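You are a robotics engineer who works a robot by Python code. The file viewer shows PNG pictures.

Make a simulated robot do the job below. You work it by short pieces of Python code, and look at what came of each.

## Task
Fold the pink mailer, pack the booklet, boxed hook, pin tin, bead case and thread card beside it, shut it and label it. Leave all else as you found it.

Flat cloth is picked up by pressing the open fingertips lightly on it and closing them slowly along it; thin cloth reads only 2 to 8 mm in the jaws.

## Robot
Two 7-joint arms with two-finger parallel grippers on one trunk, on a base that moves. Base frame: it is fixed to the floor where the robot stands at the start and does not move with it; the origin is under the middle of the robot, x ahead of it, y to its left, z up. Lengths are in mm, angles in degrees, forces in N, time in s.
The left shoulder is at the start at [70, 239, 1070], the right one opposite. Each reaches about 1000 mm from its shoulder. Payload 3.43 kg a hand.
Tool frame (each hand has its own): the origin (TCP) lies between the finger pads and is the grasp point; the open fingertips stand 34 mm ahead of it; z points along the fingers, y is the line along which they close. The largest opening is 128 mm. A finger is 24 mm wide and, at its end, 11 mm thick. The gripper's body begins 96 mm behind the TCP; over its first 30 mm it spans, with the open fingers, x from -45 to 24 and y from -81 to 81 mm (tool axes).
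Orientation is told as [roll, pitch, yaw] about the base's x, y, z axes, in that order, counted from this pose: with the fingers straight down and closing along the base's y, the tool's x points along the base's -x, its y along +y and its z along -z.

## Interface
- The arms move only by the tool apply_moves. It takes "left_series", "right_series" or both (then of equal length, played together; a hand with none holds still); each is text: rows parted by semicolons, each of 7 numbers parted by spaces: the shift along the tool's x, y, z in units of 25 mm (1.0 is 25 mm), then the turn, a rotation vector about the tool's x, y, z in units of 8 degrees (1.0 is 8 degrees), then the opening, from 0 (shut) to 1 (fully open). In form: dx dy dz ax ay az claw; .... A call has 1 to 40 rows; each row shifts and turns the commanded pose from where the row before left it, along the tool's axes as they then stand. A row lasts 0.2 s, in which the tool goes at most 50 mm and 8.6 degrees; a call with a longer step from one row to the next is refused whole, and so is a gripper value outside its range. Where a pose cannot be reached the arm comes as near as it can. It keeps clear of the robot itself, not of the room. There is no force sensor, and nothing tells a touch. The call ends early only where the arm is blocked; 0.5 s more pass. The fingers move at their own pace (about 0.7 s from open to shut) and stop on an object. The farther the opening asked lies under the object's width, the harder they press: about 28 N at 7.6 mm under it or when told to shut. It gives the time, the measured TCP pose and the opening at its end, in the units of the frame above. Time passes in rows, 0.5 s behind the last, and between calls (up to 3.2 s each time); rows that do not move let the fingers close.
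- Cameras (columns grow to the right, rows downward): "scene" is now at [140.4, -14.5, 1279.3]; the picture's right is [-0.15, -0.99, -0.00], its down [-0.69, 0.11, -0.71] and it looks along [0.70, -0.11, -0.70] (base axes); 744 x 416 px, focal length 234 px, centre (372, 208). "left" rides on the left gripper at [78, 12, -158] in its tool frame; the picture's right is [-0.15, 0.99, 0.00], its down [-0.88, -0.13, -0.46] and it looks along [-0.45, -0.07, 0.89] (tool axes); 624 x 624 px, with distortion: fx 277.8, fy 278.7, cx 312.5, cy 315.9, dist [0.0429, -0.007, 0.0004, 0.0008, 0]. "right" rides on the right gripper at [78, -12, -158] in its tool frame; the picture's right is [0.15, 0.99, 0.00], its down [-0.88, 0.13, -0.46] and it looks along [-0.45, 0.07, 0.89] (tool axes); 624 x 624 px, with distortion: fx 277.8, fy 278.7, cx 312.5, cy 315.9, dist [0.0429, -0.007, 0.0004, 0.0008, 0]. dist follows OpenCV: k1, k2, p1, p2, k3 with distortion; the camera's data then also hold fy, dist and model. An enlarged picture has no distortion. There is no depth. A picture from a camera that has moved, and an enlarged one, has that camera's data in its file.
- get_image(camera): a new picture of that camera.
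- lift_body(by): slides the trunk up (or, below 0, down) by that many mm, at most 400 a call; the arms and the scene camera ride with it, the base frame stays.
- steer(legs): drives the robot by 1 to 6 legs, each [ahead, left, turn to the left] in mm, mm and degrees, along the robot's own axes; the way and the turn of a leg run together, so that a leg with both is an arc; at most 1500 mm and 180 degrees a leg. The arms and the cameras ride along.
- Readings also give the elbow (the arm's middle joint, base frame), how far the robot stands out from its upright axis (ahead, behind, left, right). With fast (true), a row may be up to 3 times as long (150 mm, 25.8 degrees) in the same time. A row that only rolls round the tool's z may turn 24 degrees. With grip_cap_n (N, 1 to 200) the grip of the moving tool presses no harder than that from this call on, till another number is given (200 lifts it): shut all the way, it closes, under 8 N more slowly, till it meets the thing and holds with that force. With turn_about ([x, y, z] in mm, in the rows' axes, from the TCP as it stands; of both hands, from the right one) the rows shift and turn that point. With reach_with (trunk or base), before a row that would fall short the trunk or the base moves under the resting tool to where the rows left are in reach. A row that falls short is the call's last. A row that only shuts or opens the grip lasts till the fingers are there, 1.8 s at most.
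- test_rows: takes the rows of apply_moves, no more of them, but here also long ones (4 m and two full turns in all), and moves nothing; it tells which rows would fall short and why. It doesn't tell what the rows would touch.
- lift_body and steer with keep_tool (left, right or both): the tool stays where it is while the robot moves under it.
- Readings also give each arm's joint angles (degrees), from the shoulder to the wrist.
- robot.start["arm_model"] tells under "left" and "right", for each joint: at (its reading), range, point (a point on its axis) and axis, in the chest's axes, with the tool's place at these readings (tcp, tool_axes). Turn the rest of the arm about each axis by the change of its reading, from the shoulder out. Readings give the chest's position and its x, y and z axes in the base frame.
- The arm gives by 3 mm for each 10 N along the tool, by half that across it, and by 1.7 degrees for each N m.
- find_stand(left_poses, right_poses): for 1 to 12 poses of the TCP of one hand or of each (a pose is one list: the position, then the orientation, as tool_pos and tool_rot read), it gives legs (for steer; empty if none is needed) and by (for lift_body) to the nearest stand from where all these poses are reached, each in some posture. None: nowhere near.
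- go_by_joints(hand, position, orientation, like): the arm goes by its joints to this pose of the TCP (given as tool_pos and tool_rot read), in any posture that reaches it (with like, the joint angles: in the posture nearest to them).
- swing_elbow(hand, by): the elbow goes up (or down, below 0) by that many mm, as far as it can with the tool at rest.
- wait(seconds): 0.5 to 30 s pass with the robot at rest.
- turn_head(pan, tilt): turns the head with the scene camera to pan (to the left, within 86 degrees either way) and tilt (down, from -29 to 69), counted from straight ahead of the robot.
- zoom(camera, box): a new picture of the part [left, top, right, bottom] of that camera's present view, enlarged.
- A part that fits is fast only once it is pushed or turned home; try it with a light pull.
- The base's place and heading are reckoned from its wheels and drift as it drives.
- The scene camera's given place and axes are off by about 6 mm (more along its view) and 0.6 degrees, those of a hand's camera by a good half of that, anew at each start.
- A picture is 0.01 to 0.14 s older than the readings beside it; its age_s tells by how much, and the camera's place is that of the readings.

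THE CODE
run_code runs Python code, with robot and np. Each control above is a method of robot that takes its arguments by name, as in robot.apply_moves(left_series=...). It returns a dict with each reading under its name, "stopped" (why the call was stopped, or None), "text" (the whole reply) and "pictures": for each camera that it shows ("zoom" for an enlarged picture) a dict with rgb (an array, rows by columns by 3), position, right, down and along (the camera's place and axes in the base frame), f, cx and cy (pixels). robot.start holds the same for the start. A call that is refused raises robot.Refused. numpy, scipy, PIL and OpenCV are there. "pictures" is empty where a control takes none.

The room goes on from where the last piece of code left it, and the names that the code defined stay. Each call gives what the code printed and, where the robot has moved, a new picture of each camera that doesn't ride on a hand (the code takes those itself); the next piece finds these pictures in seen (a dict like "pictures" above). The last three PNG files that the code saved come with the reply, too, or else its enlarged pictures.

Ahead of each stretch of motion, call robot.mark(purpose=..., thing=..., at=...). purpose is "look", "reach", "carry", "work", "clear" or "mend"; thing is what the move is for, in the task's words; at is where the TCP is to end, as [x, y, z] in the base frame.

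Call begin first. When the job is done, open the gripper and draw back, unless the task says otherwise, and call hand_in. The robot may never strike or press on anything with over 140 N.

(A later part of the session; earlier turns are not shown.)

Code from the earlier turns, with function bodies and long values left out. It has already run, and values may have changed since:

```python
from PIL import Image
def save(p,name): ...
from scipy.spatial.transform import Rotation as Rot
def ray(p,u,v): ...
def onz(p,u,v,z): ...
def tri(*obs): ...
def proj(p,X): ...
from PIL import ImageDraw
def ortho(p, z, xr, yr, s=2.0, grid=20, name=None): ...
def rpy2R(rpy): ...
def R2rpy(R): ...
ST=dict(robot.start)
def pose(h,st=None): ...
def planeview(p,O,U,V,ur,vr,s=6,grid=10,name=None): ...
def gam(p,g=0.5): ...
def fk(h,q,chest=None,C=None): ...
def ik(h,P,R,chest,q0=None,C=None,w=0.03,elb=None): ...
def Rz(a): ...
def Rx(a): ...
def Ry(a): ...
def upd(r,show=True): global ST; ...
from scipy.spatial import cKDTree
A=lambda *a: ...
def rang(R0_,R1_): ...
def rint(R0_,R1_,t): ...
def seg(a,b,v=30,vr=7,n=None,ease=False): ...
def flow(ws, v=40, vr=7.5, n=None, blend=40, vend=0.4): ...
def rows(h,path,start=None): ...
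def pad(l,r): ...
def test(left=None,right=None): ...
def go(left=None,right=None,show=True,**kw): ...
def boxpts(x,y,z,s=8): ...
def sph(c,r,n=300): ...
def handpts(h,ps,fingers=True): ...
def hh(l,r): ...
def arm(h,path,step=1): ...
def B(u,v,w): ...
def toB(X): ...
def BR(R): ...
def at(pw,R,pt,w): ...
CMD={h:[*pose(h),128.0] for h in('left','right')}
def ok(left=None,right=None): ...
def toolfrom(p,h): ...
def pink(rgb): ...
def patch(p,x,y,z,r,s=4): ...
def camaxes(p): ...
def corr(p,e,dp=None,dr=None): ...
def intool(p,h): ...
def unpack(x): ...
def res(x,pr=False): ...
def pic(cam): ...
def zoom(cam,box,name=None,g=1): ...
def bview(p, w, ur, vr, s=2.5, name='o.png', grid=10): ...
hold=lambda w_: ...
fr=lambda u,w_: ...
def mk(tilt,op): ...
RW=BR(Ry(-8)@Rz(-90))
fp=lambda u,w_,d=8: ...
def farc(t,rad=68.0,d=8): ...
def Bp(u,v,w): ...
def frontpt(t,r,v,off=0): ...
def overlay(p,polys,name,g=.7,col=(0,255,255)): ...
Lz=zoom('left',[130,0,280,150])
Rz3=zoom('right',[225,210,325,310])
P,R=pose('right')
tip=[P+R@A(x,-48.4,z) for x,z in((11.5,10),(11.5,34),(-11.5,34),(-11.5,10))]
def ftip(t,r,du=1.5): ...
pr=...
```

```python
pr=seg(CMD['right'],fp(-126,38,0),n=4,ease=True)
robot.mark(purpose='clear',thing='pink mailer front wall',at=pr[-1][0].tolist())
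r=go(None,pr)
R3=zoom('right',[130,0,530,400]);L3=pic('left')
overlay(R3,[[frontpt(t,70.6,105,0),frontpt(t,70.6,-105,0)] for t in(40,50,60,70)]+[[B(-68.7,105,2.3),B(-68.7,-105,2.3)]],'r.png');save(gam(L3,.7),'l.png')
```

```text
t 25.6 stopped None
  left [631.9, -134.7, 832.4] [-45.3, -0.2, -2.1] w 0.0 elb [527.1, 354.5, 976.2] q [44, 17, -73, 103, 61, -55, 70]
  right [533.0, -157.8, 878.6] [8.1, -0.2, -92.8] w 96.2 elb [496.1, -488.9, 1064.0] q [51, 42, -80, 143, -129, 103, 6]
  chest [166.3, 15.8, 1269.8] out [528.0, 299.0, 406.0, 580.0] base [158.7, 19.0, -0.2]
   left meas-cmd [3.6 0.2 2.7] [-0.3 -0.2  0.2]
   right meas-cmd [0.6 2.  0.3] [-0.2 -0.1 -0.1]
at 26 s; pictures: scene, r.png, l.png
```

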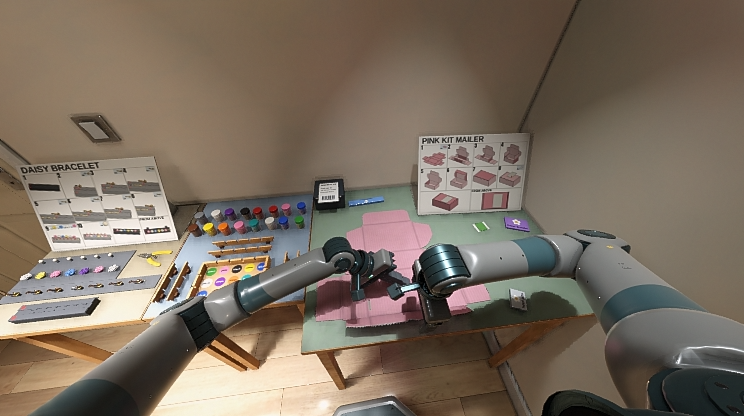

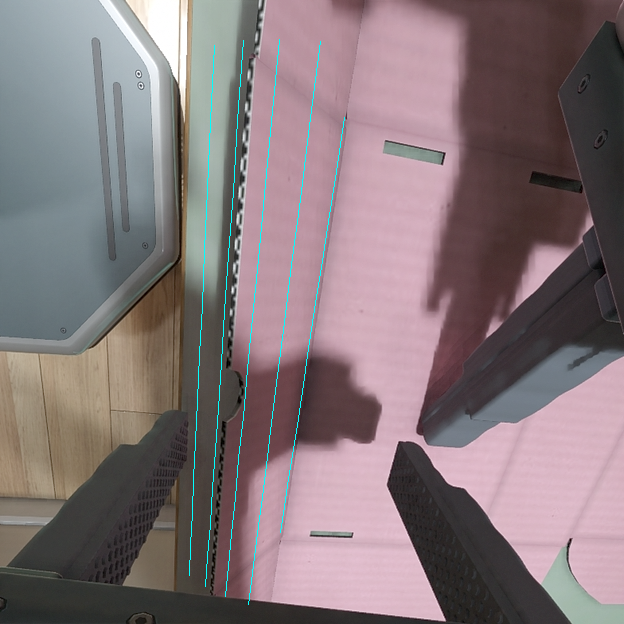

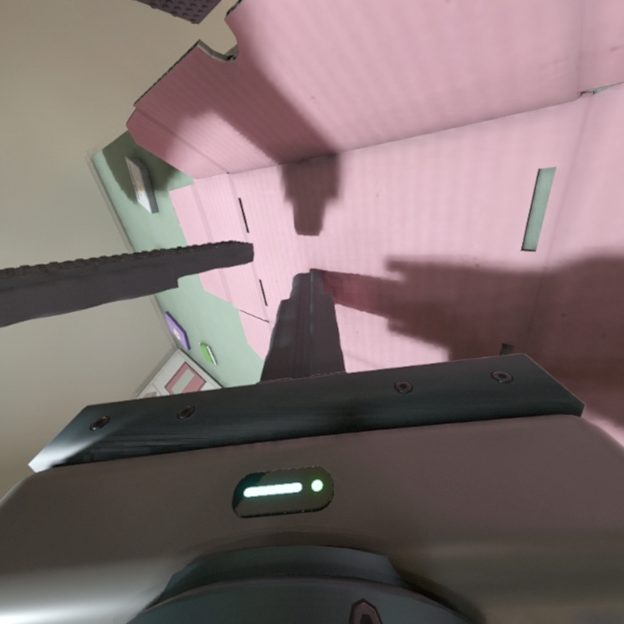

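```python
def ft2(t,r,op=64,v=-46,du=1.0):
    t=np.radians(t);return at(B(-68.7+du-r*np.cos(t)-1.15*np.sin(t),v,1.15+r*np.sin(t)-1.15*np.cos(t)),RW,(0,-op/2,34),op)
pr=[ft2(48,62,90,-34,-8),ft2(60,60,80,-40,-4),ft2(74,57,70,-44)]+[ft2(t,55) for t in(90,106,122,136,145,150,150,150,143,128,110,92,78,70)]
hl=[pose('left')[0],pose('left')[1],0]
print(hh([hl],pr))
T=cKDTree(handpts('left',hl))
for t in(130,140,145,150,155):
    Pw=np.array([frontpt(t,r_,v_) for r_ in(50,60,70.6) for v_ in range(-105,106,5)]+[frontpt(t,r_,v_) for r_ in(50,60,66) for v_ in range(105,170,5)])
    print(t,T.query(Pw)[0].min())
ok(None,pr)
```

```text
[30. 32. 32. 33. 32. 30. 25. 18. 14. 14. 14. 20. 29. 31. 33. 34. 35.]
130 14.249503673894054
140 7.941594198307649
145 5.438931195683085
150 8.23496592568727
155 7.584284735088684
test: every row is in reach
at 26 s; pictures: scene
```

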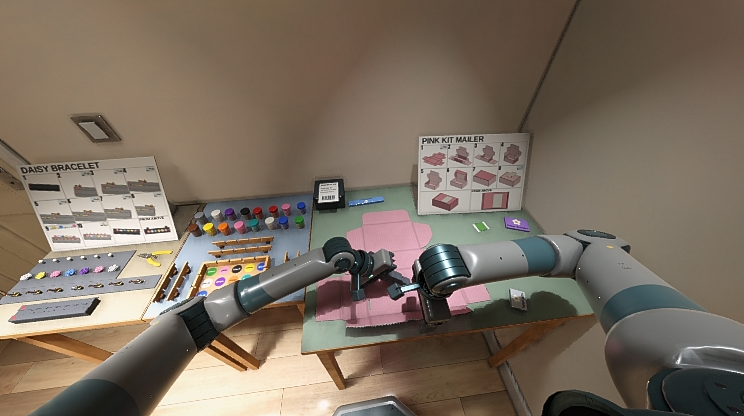

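```python
robot.mark(purpose='work',thing='pink mailer front wall',at=pr[8][0].tolist())
r=go(None,pr)
R3=zoom('right',[130,0,530,400]);L3=pic('left')
overlay(R3,[[frontpt(t,70.6,105,0),frontpt(t,70.6,-105,0)] for t in(70,80,90,100)]+[[B(-68.7,105,2.3),B(-68.7,-105,2.3)]],'r.png');save(gam(L3,.7),'l.png')
```

```text
t 29.5 stopped None
  left [631.8, -134.7, 832.5] [-45.3, -0.2, -2.1] w 0.0 elb [528.5, 351.5, 975.9] q [44, 17, -73, 103, 61, -55, 70]
  right [554.8, -176.6, 890.9] [8.0, -0.1, -92.8] w 64.4 elb [493.0, -508.6, 1085.1] q [54, 46, -78, 142, -126, 100, 2]
  chest [166.4, 14.7, 1270.2] out [528.0, 299.0, 406.0, 600.0] base [158.7, 19.0, -0.2]
   left meas-cmd [3.5 0.2 2.8] [-0.3 -0.2  0.2]
   right meas-cmd [0.7 1.2 0.3] [-0.1  0.  -0.1]
at 29 s; pictures: scene, r.png, l.png
```

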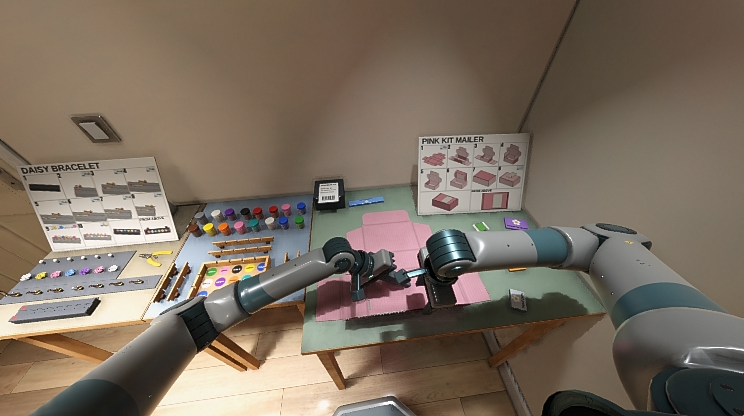

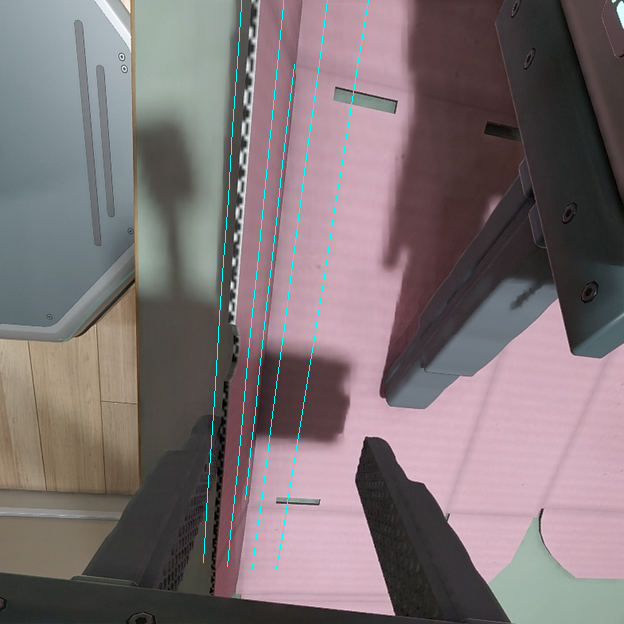

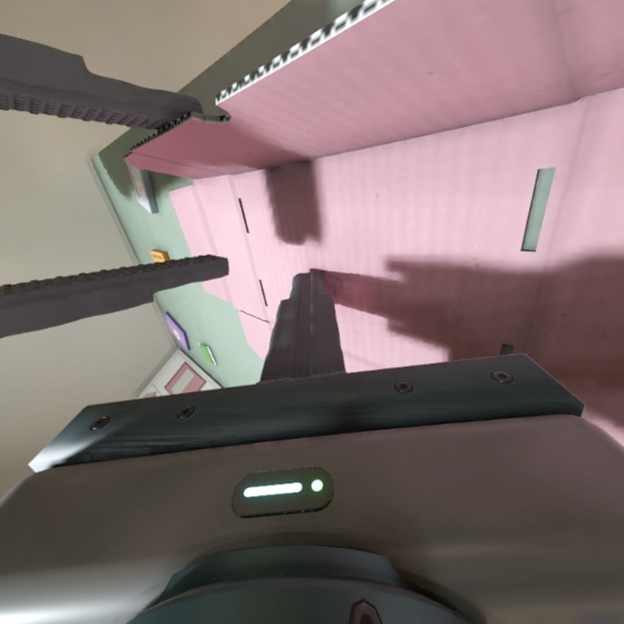

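```python
Lz=zoom('left',[110,50,250,190]);Rz3=zoom('right',[225,210,325,310])
P,R=pose('right');print('pad tip',toB(P+R@A(0,-32.2,34)))
tip=[P+R@A(x,-32.2,z) for x,z in((11.5,0),(11.5,34),(-11.5,34),(-11.5,0))]
overlay(Lz,[tip],'l.png',.6)
overlay(Rz3,[tip],'r.png',.6)
```

```text
pad tip [-87.2 -44.8  52.7]
at 29 s; pictures: l.png, r.png
```

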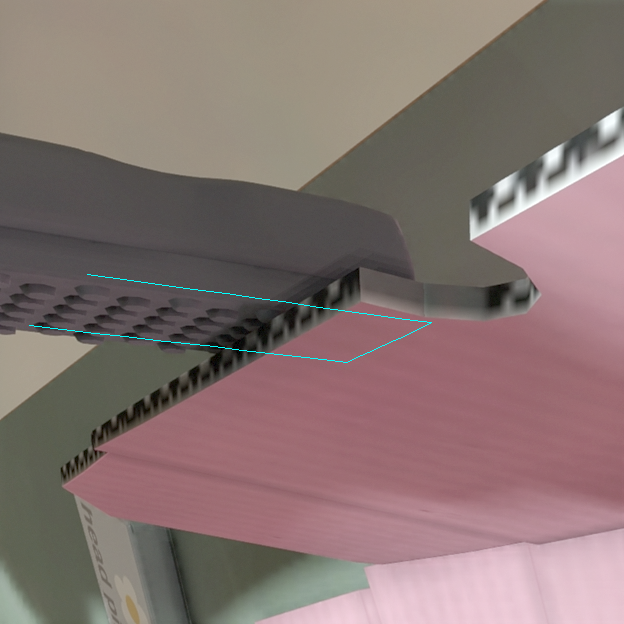

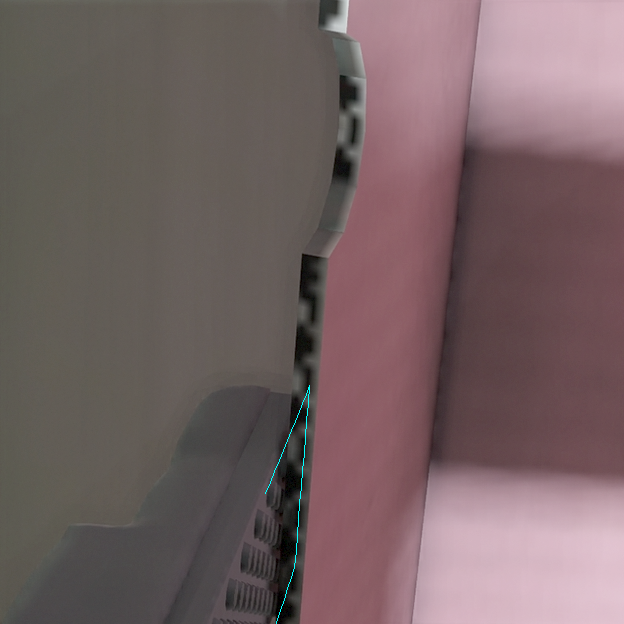

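```python
tp=lambda u,v,w_,op=64: at(B(u,v,w_),RW,(0,-op/2,34),op)
pr=flow([CMD['right'],tp(-104,-46,58),tp(-104,-46,80)],n=4,blend=10)
robot.mark(purpose='clear',thing='pink mailer front wall',at=pr[-1][0].tolist())
r=go(None,pr)
R3=zoom('right',[130,0,530,400]);L3=pic('left')
overlay(R3,[[frontpt(t,70.6,105,0),frontpt(t,70.6,-105,0)] for t in(50,60,70,80)]+[[B(-68.7,105,3),B(-68.7,-105,3)]],'r.png');save(gam(L3,.7),'l.png')
```

```text
t 30.3 stopped None
  left [631.8, -134.7, 832.4] [-45.3, -0.2, -2.1] w 0.0 elb [528.5, 351.5, 975.9] q [44, 17, -73, 103, 61, -55, 70]
  right [540.0, -175.2, 898.9] [7.9, 0.0, -92.9] w 64.4 elb [496.4, -508.7, 1084.5] q [54, 46, -78, 144, -125, 102, 4]
  chest [166.3, 14.7, 1270.2] out [528.0, 299.0, 406.0, 599.0] base [158.7, 19.0, -0.2]
   left meas-cmd [3.5 0.2 2.7] [-0.3 -0.2  0.2]
   right meas-cmd [  2.2   1.8 -19.2] [ 0.   0.1 -0.2]
at 30 s; pictures: scene, r.png, l.png
```

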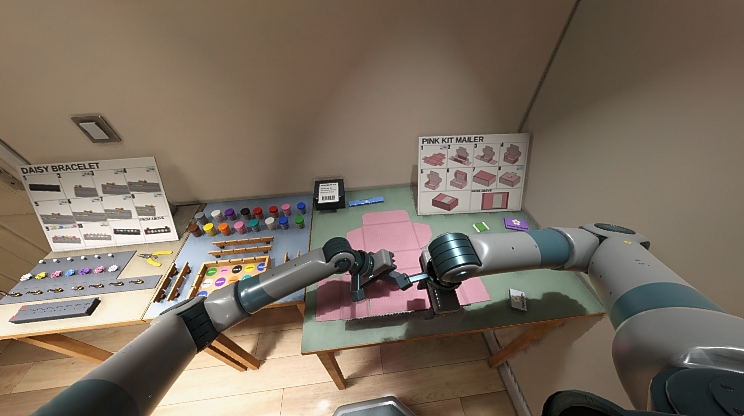

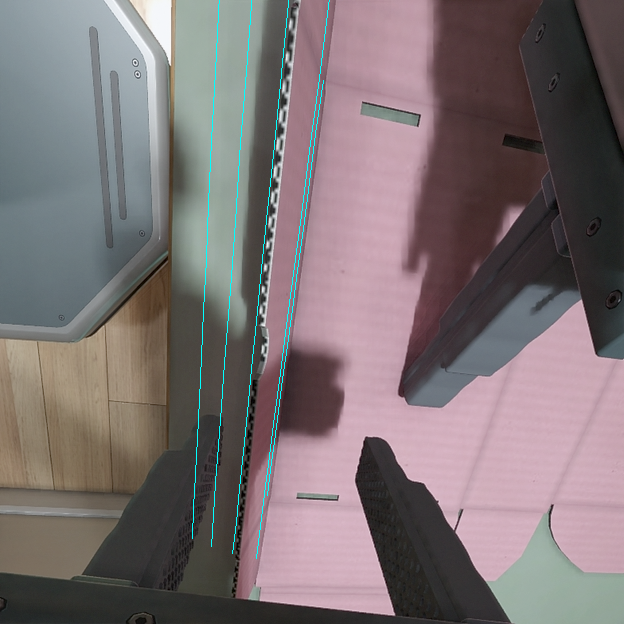

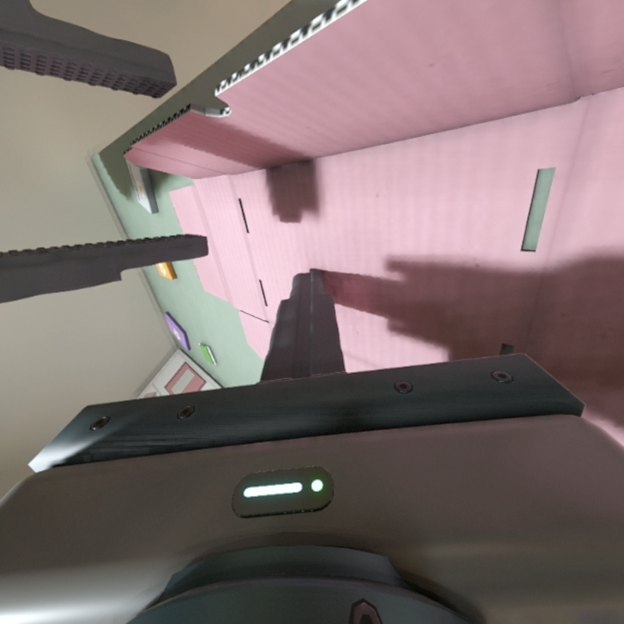

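```python
print(r['text'][:600]);print([k for k in r if k not in ST or 'short' in k],list(r.keys()))
zs3=zoom('scene',[335,185,455,260])
bview(zs3,3,(120,430),(-190,190),3,'o1.png',10)
for p_ in pr: print(p_[0])
```

```text
time_s: 30.3
left_tool_pos: [631.8, -134.7, 832.4]
left_tool_rot: [-45.3, -0.2, -2.1]
left_gripper_width: 0.0
left_joint angles: [43.6, 17.4, -73.4, 102.9, 60.9, -55.0, 69.7]
left_elbow: [528.5, 351.5, 975.9]
right_tool_pos: [540.0, -175.2, 898.9]
right_tool_rot: [7.9, 0.0, -92.9]
right_gripper_width: 64.4
right_joint angles: [53.6, 45.5, -78.4, 144.4, -125.4, 101.8, 4.5]
right_elbow: [496.4, -508.7, 1084.5]
right hand out of reach, approached as far as the arm can: row 3 (row 3: joint 4 at its end (1 is at the shoulder); short by 14.0 mm and 0.0 degrees)
right joints allow a turn about the to
['pictures'] ['stopped', 'text', 'time_s', 'left_tool_pos', 'left_tool_rot', 'left_gripper_width', 'left_joint angles', 'left_elbow', 'right_tool_pos', 'right_tool_rot', 'right_gripper_width', 'right_joint angles', 'right_elbow', 'right hand out of reach, approached as far as the arm can', "right joints allow a turn about the tool's z of", 'trunk travel left (down, up)', 'robot x, y, heading', 'stands out', 'chest position', 'chest axes', 'head pan, tilt', 'pictures']
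[ 548.8 -177.6  892.4]
[ 538.8 -177.1  899.2]
[ 537.8 -177.   912.5]
[ 537.8 -177.   918.1]
at 30 s; pictures: o1.png
```

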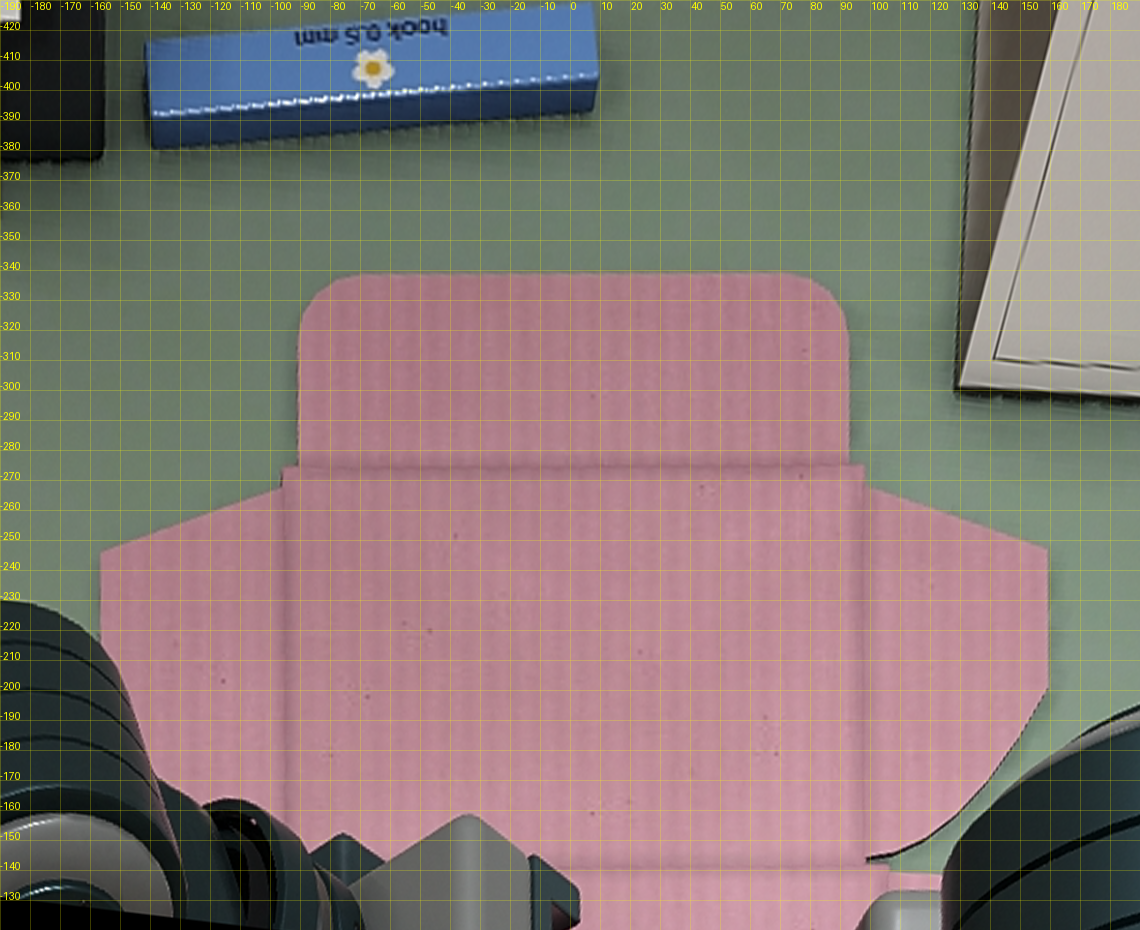

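```python
def near(u,v,w_,tau=3,op=0):
    return at(B(u,v,w_),BR(Ry(-tau)@Rz(-90)),(0,-op/2-11,34),op)
ch0=A(ST['chest position'])
for dx,dz in((0,0),(0,-70),(0,-130),(25,-70),(40,0),(40,-50)):
    for v_ in(58,0):
        ps=near(344,v_,0)
        q,e,el=ik('right',ps[0],ps[1],ch0+A(dx,0,dz),[69,6,-68,29,-115,84,-67],A(ST['chest axes']).T);print(dx,dz,v_,q.round().astype(int).tolist(),round(e,1),el.round())
```

```text
0 0 58 [72, -4, -69, 15, -117, 76, -69] 0.1 [ 640. -167. 1151.]
0 0 0 [70, 6, -69, 30, -117, 79, -66] 0.0 [ 638. -243. 1134.]
0 -70 58 [74, 4, -68, 33, -117, 85, -60] 0.0 [ 648. -221. 1097.]
0 -70 0 [73, 11, -68, 40, -117, 87, -61] 0.0 [ 643. -274. 1089.]
0 -130 58 [78, 5, -67, 39, -116, 91, -57] 0.0 [ 654. -236. 1063.]
0 -130 0 [77, 12, -67, 45, -115, 92, -59] 0.0 [ 648. -286. 1056.]
25 -70 58 [72, 9, -68, 47, -118, 89, -53] 0.0 [ 666. -260. 1078.]
25 -70 0 [71, 15, -67, 52, -117, 89, -55] 0.0 [ 658. -308. 1074.]
40 0 58 [66, 9, -69, 47, -120, 83, -52] 0.0 [ 669. -259. 1111.]
40 0 0 [65, 15, -68, 52, -119, 84, -54] 0.0 [ 660. -307. 1107.]
40 -50 58 [69, 11, -68, 52, -119, 88, -50] 0.0 [ 675. -274. 1081.]
40 -50 0 [68, 17, -67, 56, -118, 89, -52] 0.0 [ 665. -320. 1078.]
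at 30 s; pictures: none, as the robot has not moved
```

```python
def go(left=None,right=None,show=True,**kw):
    left,right=pad(left,right);n=len(left or right)
    for i in range(0,n,40):
        k=dict(kw)
        if left: k['left_series']=rows('left',left[i:i+40])
        if right: k['right_series']=rows('right',right[i:i+40])
        r=robot.apply_moves(**k)
        bad=r['stopped'] or any('out of reach' in x for x in r)
        upd(r,show and (i+40>=n or bad))
        for h,p in(('left',left),('right',right)):
            if p: CMD[h]=list(p[i:i+40][-1])
        if bad:
            print('STOPPED/SHORT',r['stopped'],[(x,r[x]) for x in r if 'out of reach' in x]);break
    if show:
        for h in('left','right'):
            P,R=pose(h);print('  ',h,'meas-cmd',P-CMD[h][0],np.degrees(Rot.from_matrix(R@CMD[h][1].T).as_rotvec()))
    return r
CMD['right']=[A(539.3,-176.5,898.7),CMD['right'][1],64.]
TH=3.0
RP=BR(Rx(-20)@Rz(-90))
pin=lambda w_,op=84,v=205,u=0: at(B(u,v,w_),RP,(12,0,34),op)
l0=CMD['left']
pl=flow([l0,[l0[0]+A(0,12,28),l0[1],0],pin(30,70),pin(8)],blend=25)
r0=CMD['right']
pr=flow([r0,at(B(-100,-46,86),BR(Ry(-1)@Rz(-90)),(0,-32,34),64),near(60,-46,100,3,30),near(343,50,50),near(343,50,9)],blend=30)
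n=max(len(pl),len(pr));print(len(pl),len(pr))
pl=flow([l0,[l0[0]+A(0,12,28),l0[1],0],pin(30,70),pin(8)],blend=25,n=n)
print(hh(pl,pr));arm('left',pl,4);arm('right',pr,4);ok(pl,pr)
print([toB(p[0]+p[1]@A(0,-p[2]/2,34)).round().tolist() for p in pr[:6]])
```

```text
16 15
[ 46.  49.  53.  50.  52.  59.  87. 106. 125. 141. 157. 183. 205. 215. 220. 221.]
   0 [ 628. -129.  844.] [44, 18, -73, 104, 62, -56, 71] 0.0 [530. 358. 979.]
   4 [628. -72. 860.] [51, 24, -76, 108, 70, -60, 47] 0.0 [ 552.  398. 1021.]
   8 [627. -13. 862.] [57, 29, -81, 111, 73, -65, 22] 0.0 [ 563.  432. 1061.]
   12 [627.  46. 865.] [62, 34, -86, 117, 71, -68, -1] 0.0 [ 564.  466. 1097.]
   15 [627.  70. 844.] [62, 36, -89, 117, 67, -67, -11] 0.0 [ 556.  479. 1099.]
   0 [ 542. -177.  908.] [55, 46, -77, 142, -120, 101, 3] 0.0 [ 499. -510. 1093.]
   4 [ 671. -183.  933.] [62, 43, -72, 121, -110, 98, -15] 0.0 [ 533. -493. 1125.]
   8 [ 819. -148.  913.] [67, 30, -73, 89, -112, 93, -32] 0.0 [ 593. -409. 1131.]
   12 [ 963. -104.  883.] [73, 7, -74, 38, -113, 83, -57] 0.1 [ 645. -243. 1157.]
   14 [ 971. -101.  844.] [72, 1, -74, 24, -113, 77, -65] 0.0 [ 643. -199. 1149.]
test: every row is in reach
[[-101.0, -46.0, 71.0], [-88.0, -46.0, 86.0], [-46.0, -46.0, 90.0], [-3.0, -46.0, 94.0], [40.0, -46.0, 98.0], [82.0, -41.0, 98.0]]
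at 30 s; pictures: scene
```

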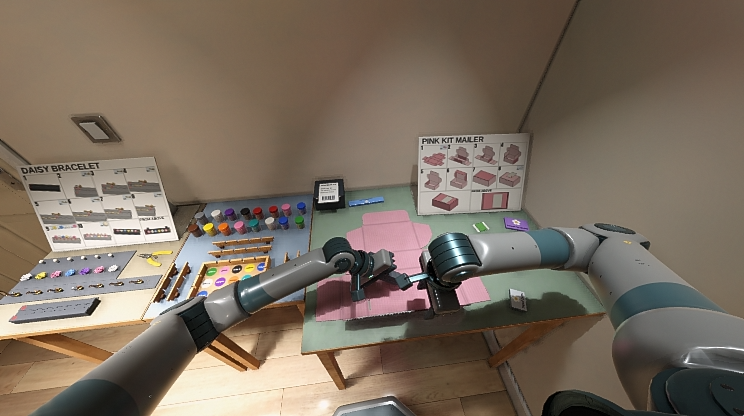

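```python
robot.mark(purpose='reach',thing='pink mailer back wall and lid',at=pr[-1][0].tolist())
r=go(pl,pr)
R4=zoom('right',[110,60,510,460]);L4=pic('left')
bview(R4,3,(240,400),(-100,140),5,'o1.png',10)
bview(L4,3,(-110,150),(-30,300),3.6,'o2.png',10);save(gam(R4,.7),'r.png')
```

```text
t 34.9 stopped None
  left [625.2, 68.9, 844.3] [-0.2, -20.0, -92.8] w 84.3 elb [561.7, 480.0, 1101.1] q [63, 36, -90, 119, 66, -67, -10]
  right [972.0, -102.3, 845.8] [2.6, -0.1, -92.7] w 0.0 elb [643.5, -216.5, 1144.5] q [72, 3, -75, 29, -112, 79, -62]
  chest [167.8, 17.0, 1269.8] out [872.0, 299.0, 532.0, 310.0] base [158.7, 19.0, -0.2]
   left meas-cmd [-1.3 -1.5  0.2] [ 0.   0.2 -0.2]
   right meas-cmd [ 1.  -0.9  2.3] [-0.1  0.4 -0. ]
at 35 s; pictures: scene, o1.png, o2.png, r.png
```

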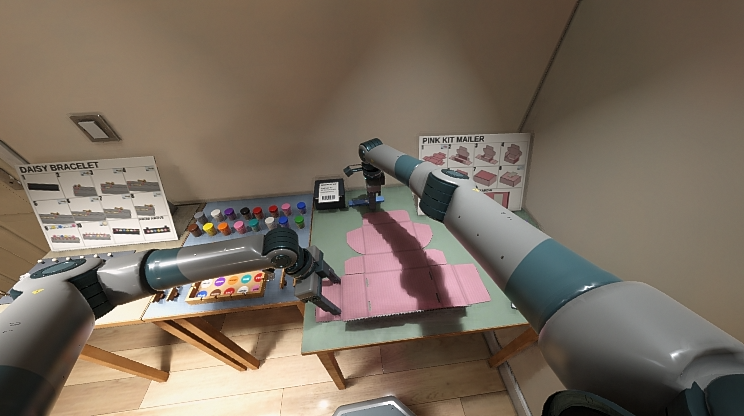

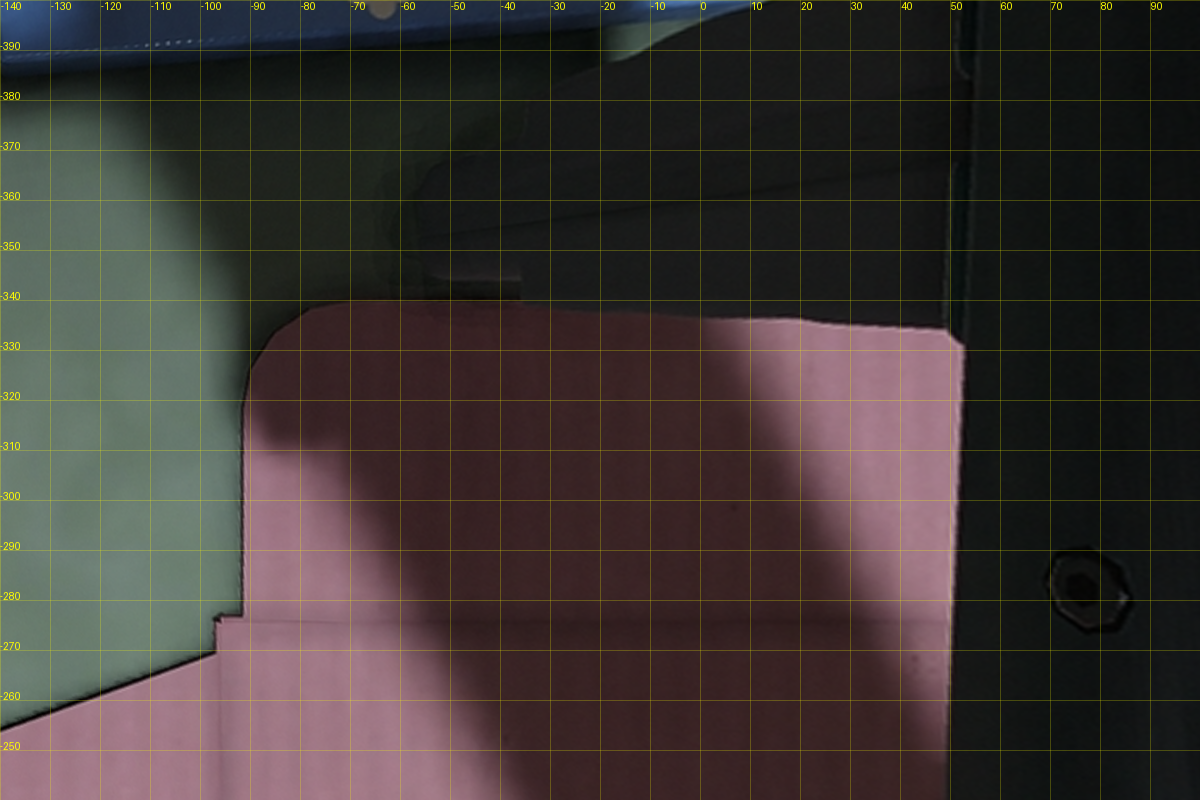

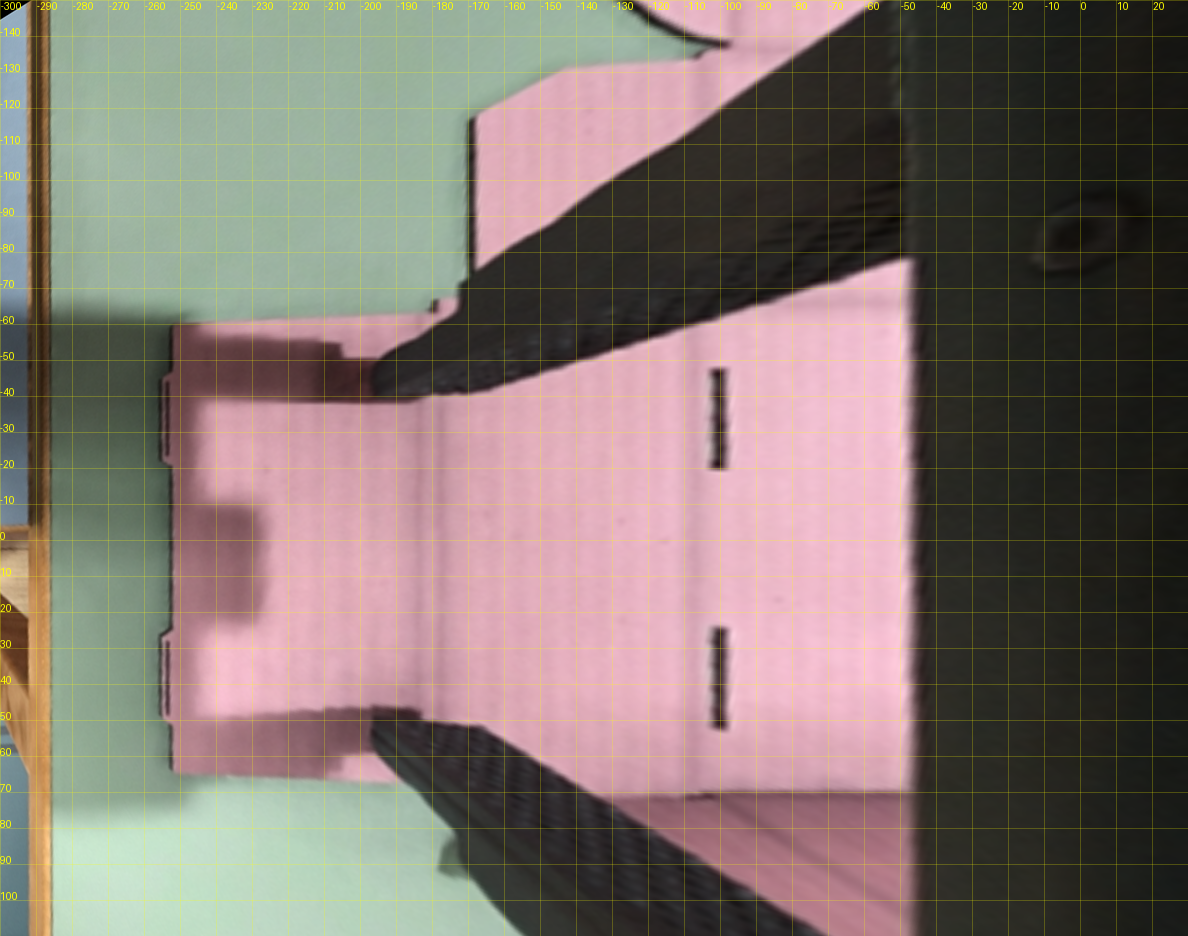

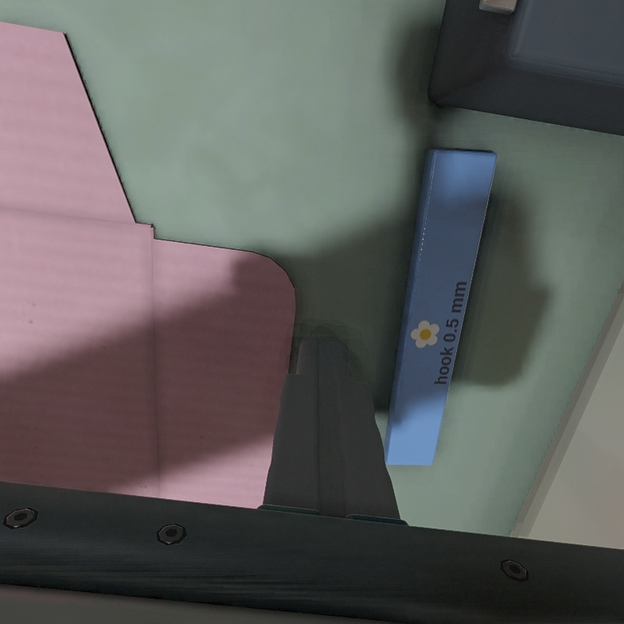

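```python
CMD['right'][0]=CMD['right'][0]+A(0.7,-0.5,1.6);CMD['left'][0]=CMD['left'][0]+A(-0.7,-0.7,0)
pl=seg(CMD['left'],pin(-1.5,u=-2),n=4,ease=True);pr=seg(CMD['right'],near(343,50,-1.2),n=4,ease=True)
robot.mark(purpose='work',thing='pink mailer back wall and lid',at=pr[-1][0].tolist())
r=go(pl,pr)
R4=zoom('right',[230,230,370,370],'r.png',.5)
bview(gam(R4,.6),3,(300,380),(0,110),10,'o1.png',10)
P,R=pose('right');print(toB(P+R@A(0,-11,34)))
```

```text
t 36.0 stopped None
  left [624.8, 69.5, 838.8] [0.0, -20.3, -92.8] w 84.3 elb [558.4, 479.2, 1102.2] q [62, 36, -90, 118, 66, -66, -10]
  right [971.7, -101.3, 833.4] [2.6, 0.0, -92.7] w 0.0 elb [643.6, -200.5, 1146.3] q [72, 1, -75, 24, -112, 77, -64]
  chest [167.0, 17.1, 1269.7] out [872.0, 299.0, 533.0, 305.0] base [158.7, 19.0, -0.2]
   left meas-cmd [ 0.2 -1.   4.2] [-0.3  0.  -0.1]
   right meas-cmd [0.7 0.1 0.1] [ 0.   0.4 -0. ]
[343.4  50.1  -1.1]
at 36 s; pictures: scene, r.png, o1.png
```

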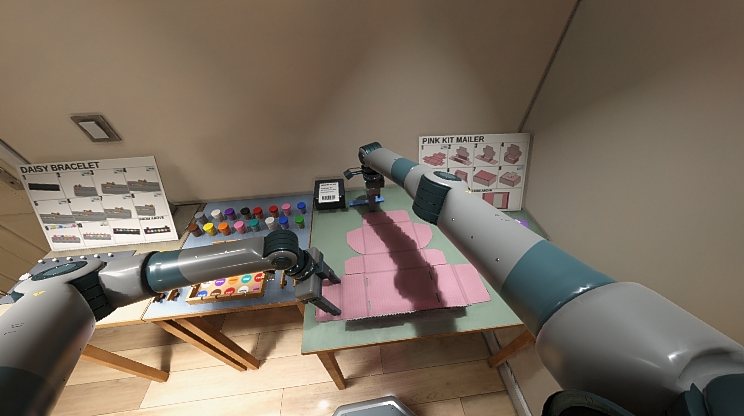

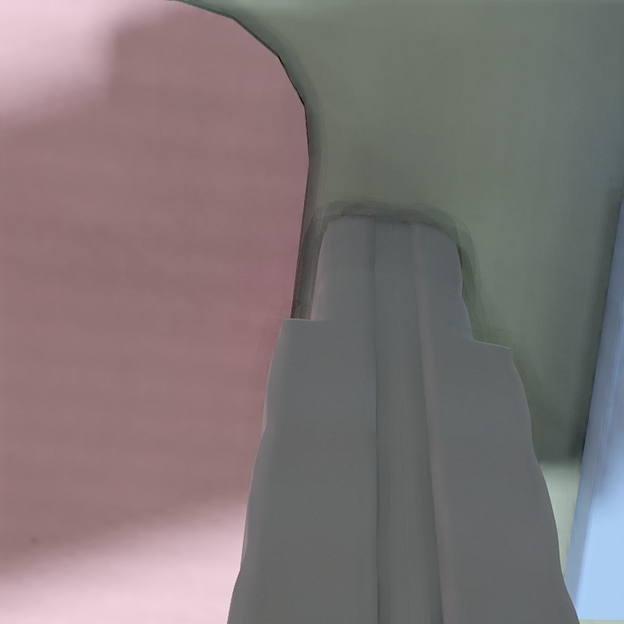

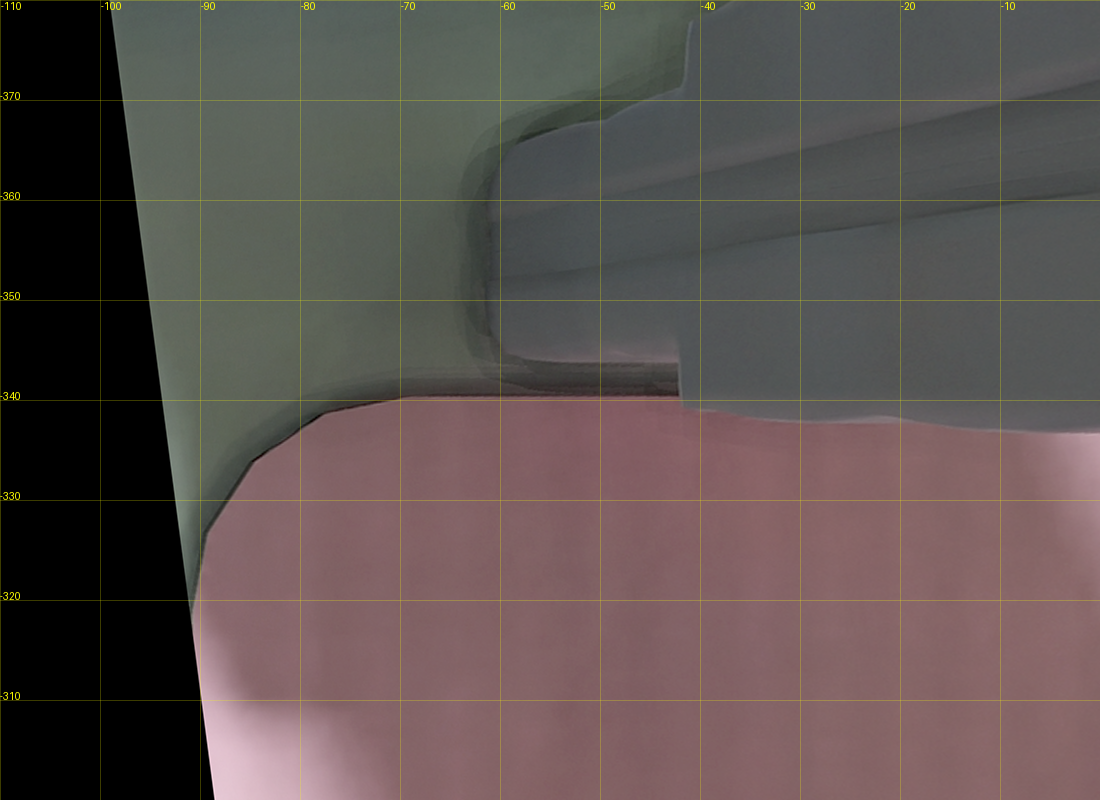

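```python
pr=[near(342.5,50,-2.4)]+seg(near(342.5,50,-2.4),near(337,50,-2.4),n=3)
r=go(None,pr)
R4=zoom('right',[230,230,370,370],'r.png',.5)
bview(gam(R4,.6),3,(300,380),(0,110),10,'o1.png',10)
P,R=pose('right');print(toB(P+R@A(0,-11,34)))
```

```text
t 37.3 stopped None
  left [624.8, 69.5, 838.8] [0.0, -20.3, -92.7] w 84.3 elb [558.4, 479.2, 1102.2] q [62, 36, -90, 118, 66, -66, -10]
  right [969.6, -100.4, 834.6] [3.4, -0.1, -92.9] w 0.0 elb [642.5, -218.1, 1139.2] q [71, 3, -75, 30, -113, 78, -61]
  chest [167.3, 16.9, 1269.5] out [867.0, 299.0, 533.0, 313.0] base [158.8, 19.0, -0.2]
   left meas-cmd [ 0.2 -1.   4.2] [-0.3  0.  -0. ]
   right meas-cmd [4.5 0.7 2.5] [-0.1 -0.4 -0.2]
[341.8  50.9   0. ]
at 37 s; pictures: scene, r.png, o1.png
```

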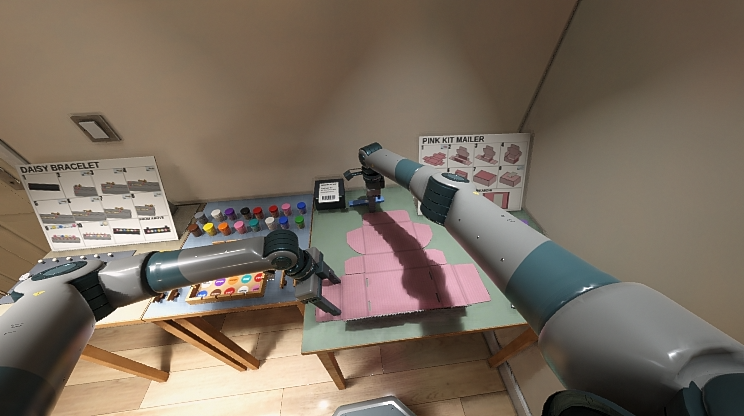

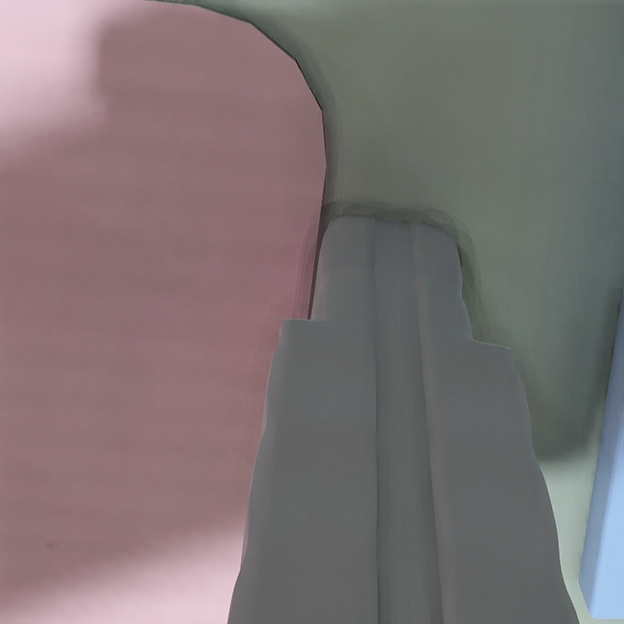

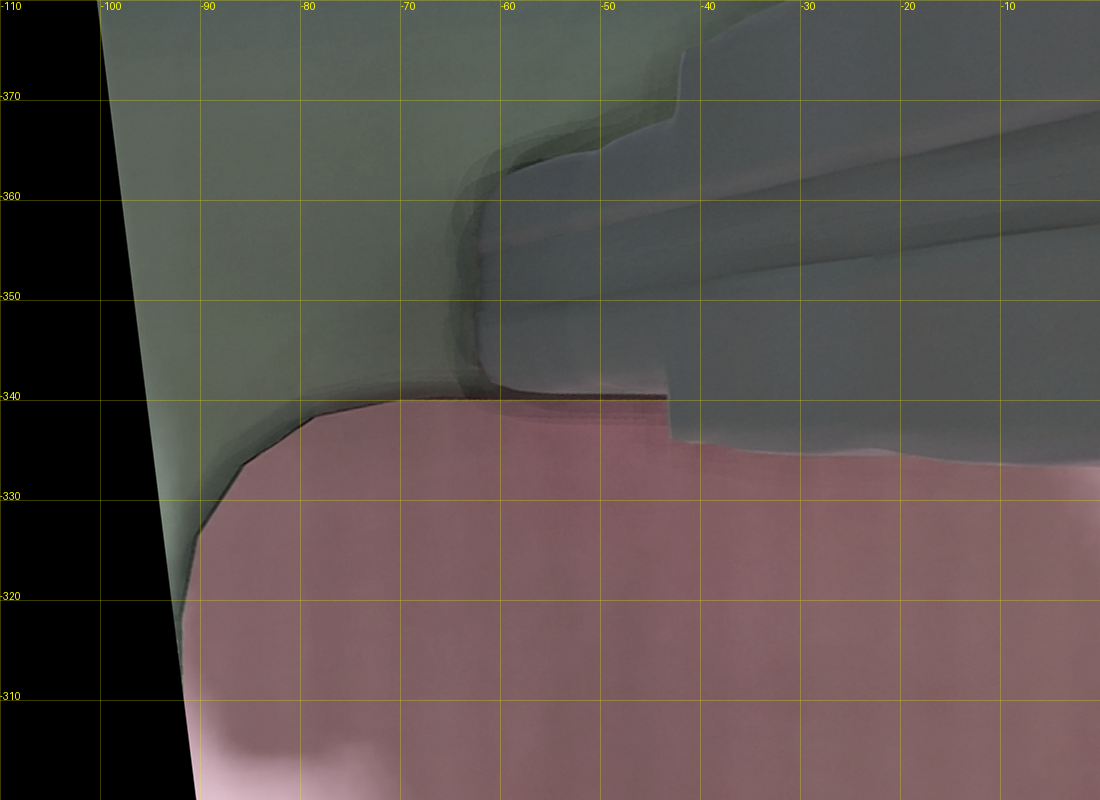

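```python
pr=seg(CMD['right'],near(336.3,50,-0.8),n=2)
r=go(None,pr)
R4=zoom('right',[230,230,370,370],'r.png',.5)
bview(gam(R4,.6),3,(300,380),(0,110),10,'o1.png',10)
P,R=pose('right');print(toB(P+R@A(0,-11,34)))
```

```text
t 37.8 stopped None
  left [624.8, 69.5, 838.8] [0.0, -20.3, -92.7] w 84.3 elb [558.4, 479.2, 1102.2] q [62, 36, -90, 118, 66, -66, -10]
  right [968.5, -99.4, 834.3] [3.3, -0.1, -92.9] w 0.0 elb [638.6, -219.8, 1139.0] q [71, 4, -75, 31, -113, 78, -60]
  chest [167.3, 17.0, 1269.4] out [867.0, 299.0, 533.0, 314.0] base [158.7, 19.0, -0.2]
   left meas-cmd [ 0.2 -1.   4.2] [-0.3  0.  -0. ]
   right meas-cmd [4.1 1.7 0.6] [-0.1 -0.3 -0.2]
[340.5  51.8  -0.3]
at 38 s; pictures: scene, r.png, o1.png
```

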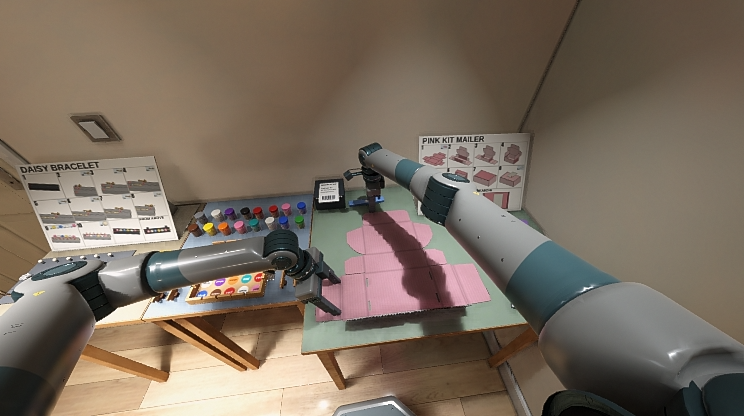

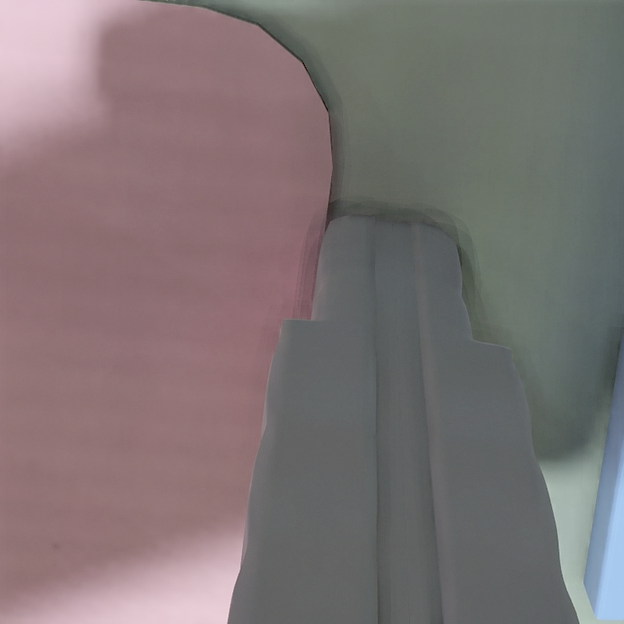

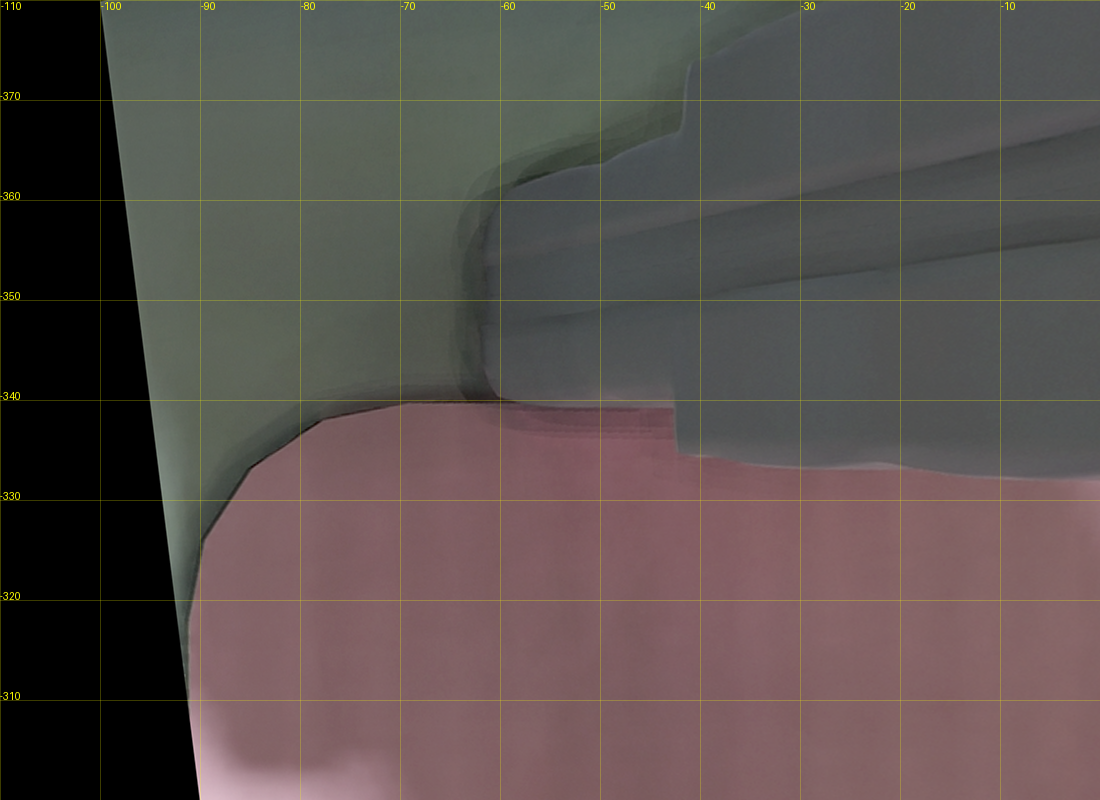

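```python
def tarc(t,rad=60.4):
    t=np.radians(t);return near(275.9+rad*np.cos(t),50,-0.8+rad*np.sin(t))
pr=[tarc(t) for t in(2,5,9,14,20)]
robot.mark(purpose='work',thing='pink mailer back wall and lid',at=pr[-1][0].tolist())
r=go(None,pr)
R4=zoom('right',[130,130,400,400],'r.png',.5)
P,R=pose('right');print(toB(P+R@A(0,-11,34)))
S4=zoom('scene',[335,185,455,260],'o1.png')
```

```text
t 39.2 stopped None
  left [624.0, 69.9, 838.3] [-0.1, -20.1, -93.0] w 83.7 elb [558.4, 479.2, 1102.2] q [62, 36, -90, 118, 66, -66, -11]
  right [963.0, -101.7, 851.0] [3.4, -0.4, -92.8] w 0.0 elb [642.0, -245.4, 1142.3] q [72, 7, -76, 38, -113, 80, -57]
  chest [166.9, 16.2, 1268.1] out [861.0, 299.0, 533.0, 339.0] base [158.7, 18.9, -0.2]
   left meas-cmd [-0.6 -0.6  3.7] [-0.1  0.1 -0.3]
   right meas-cmd [ 2.3 -0.8 -3.4] [-0.4 -0.4 -0.1]
[335.2  49.1  16.4]
at 39 s; pictures: scene, r.png, o1.png
```

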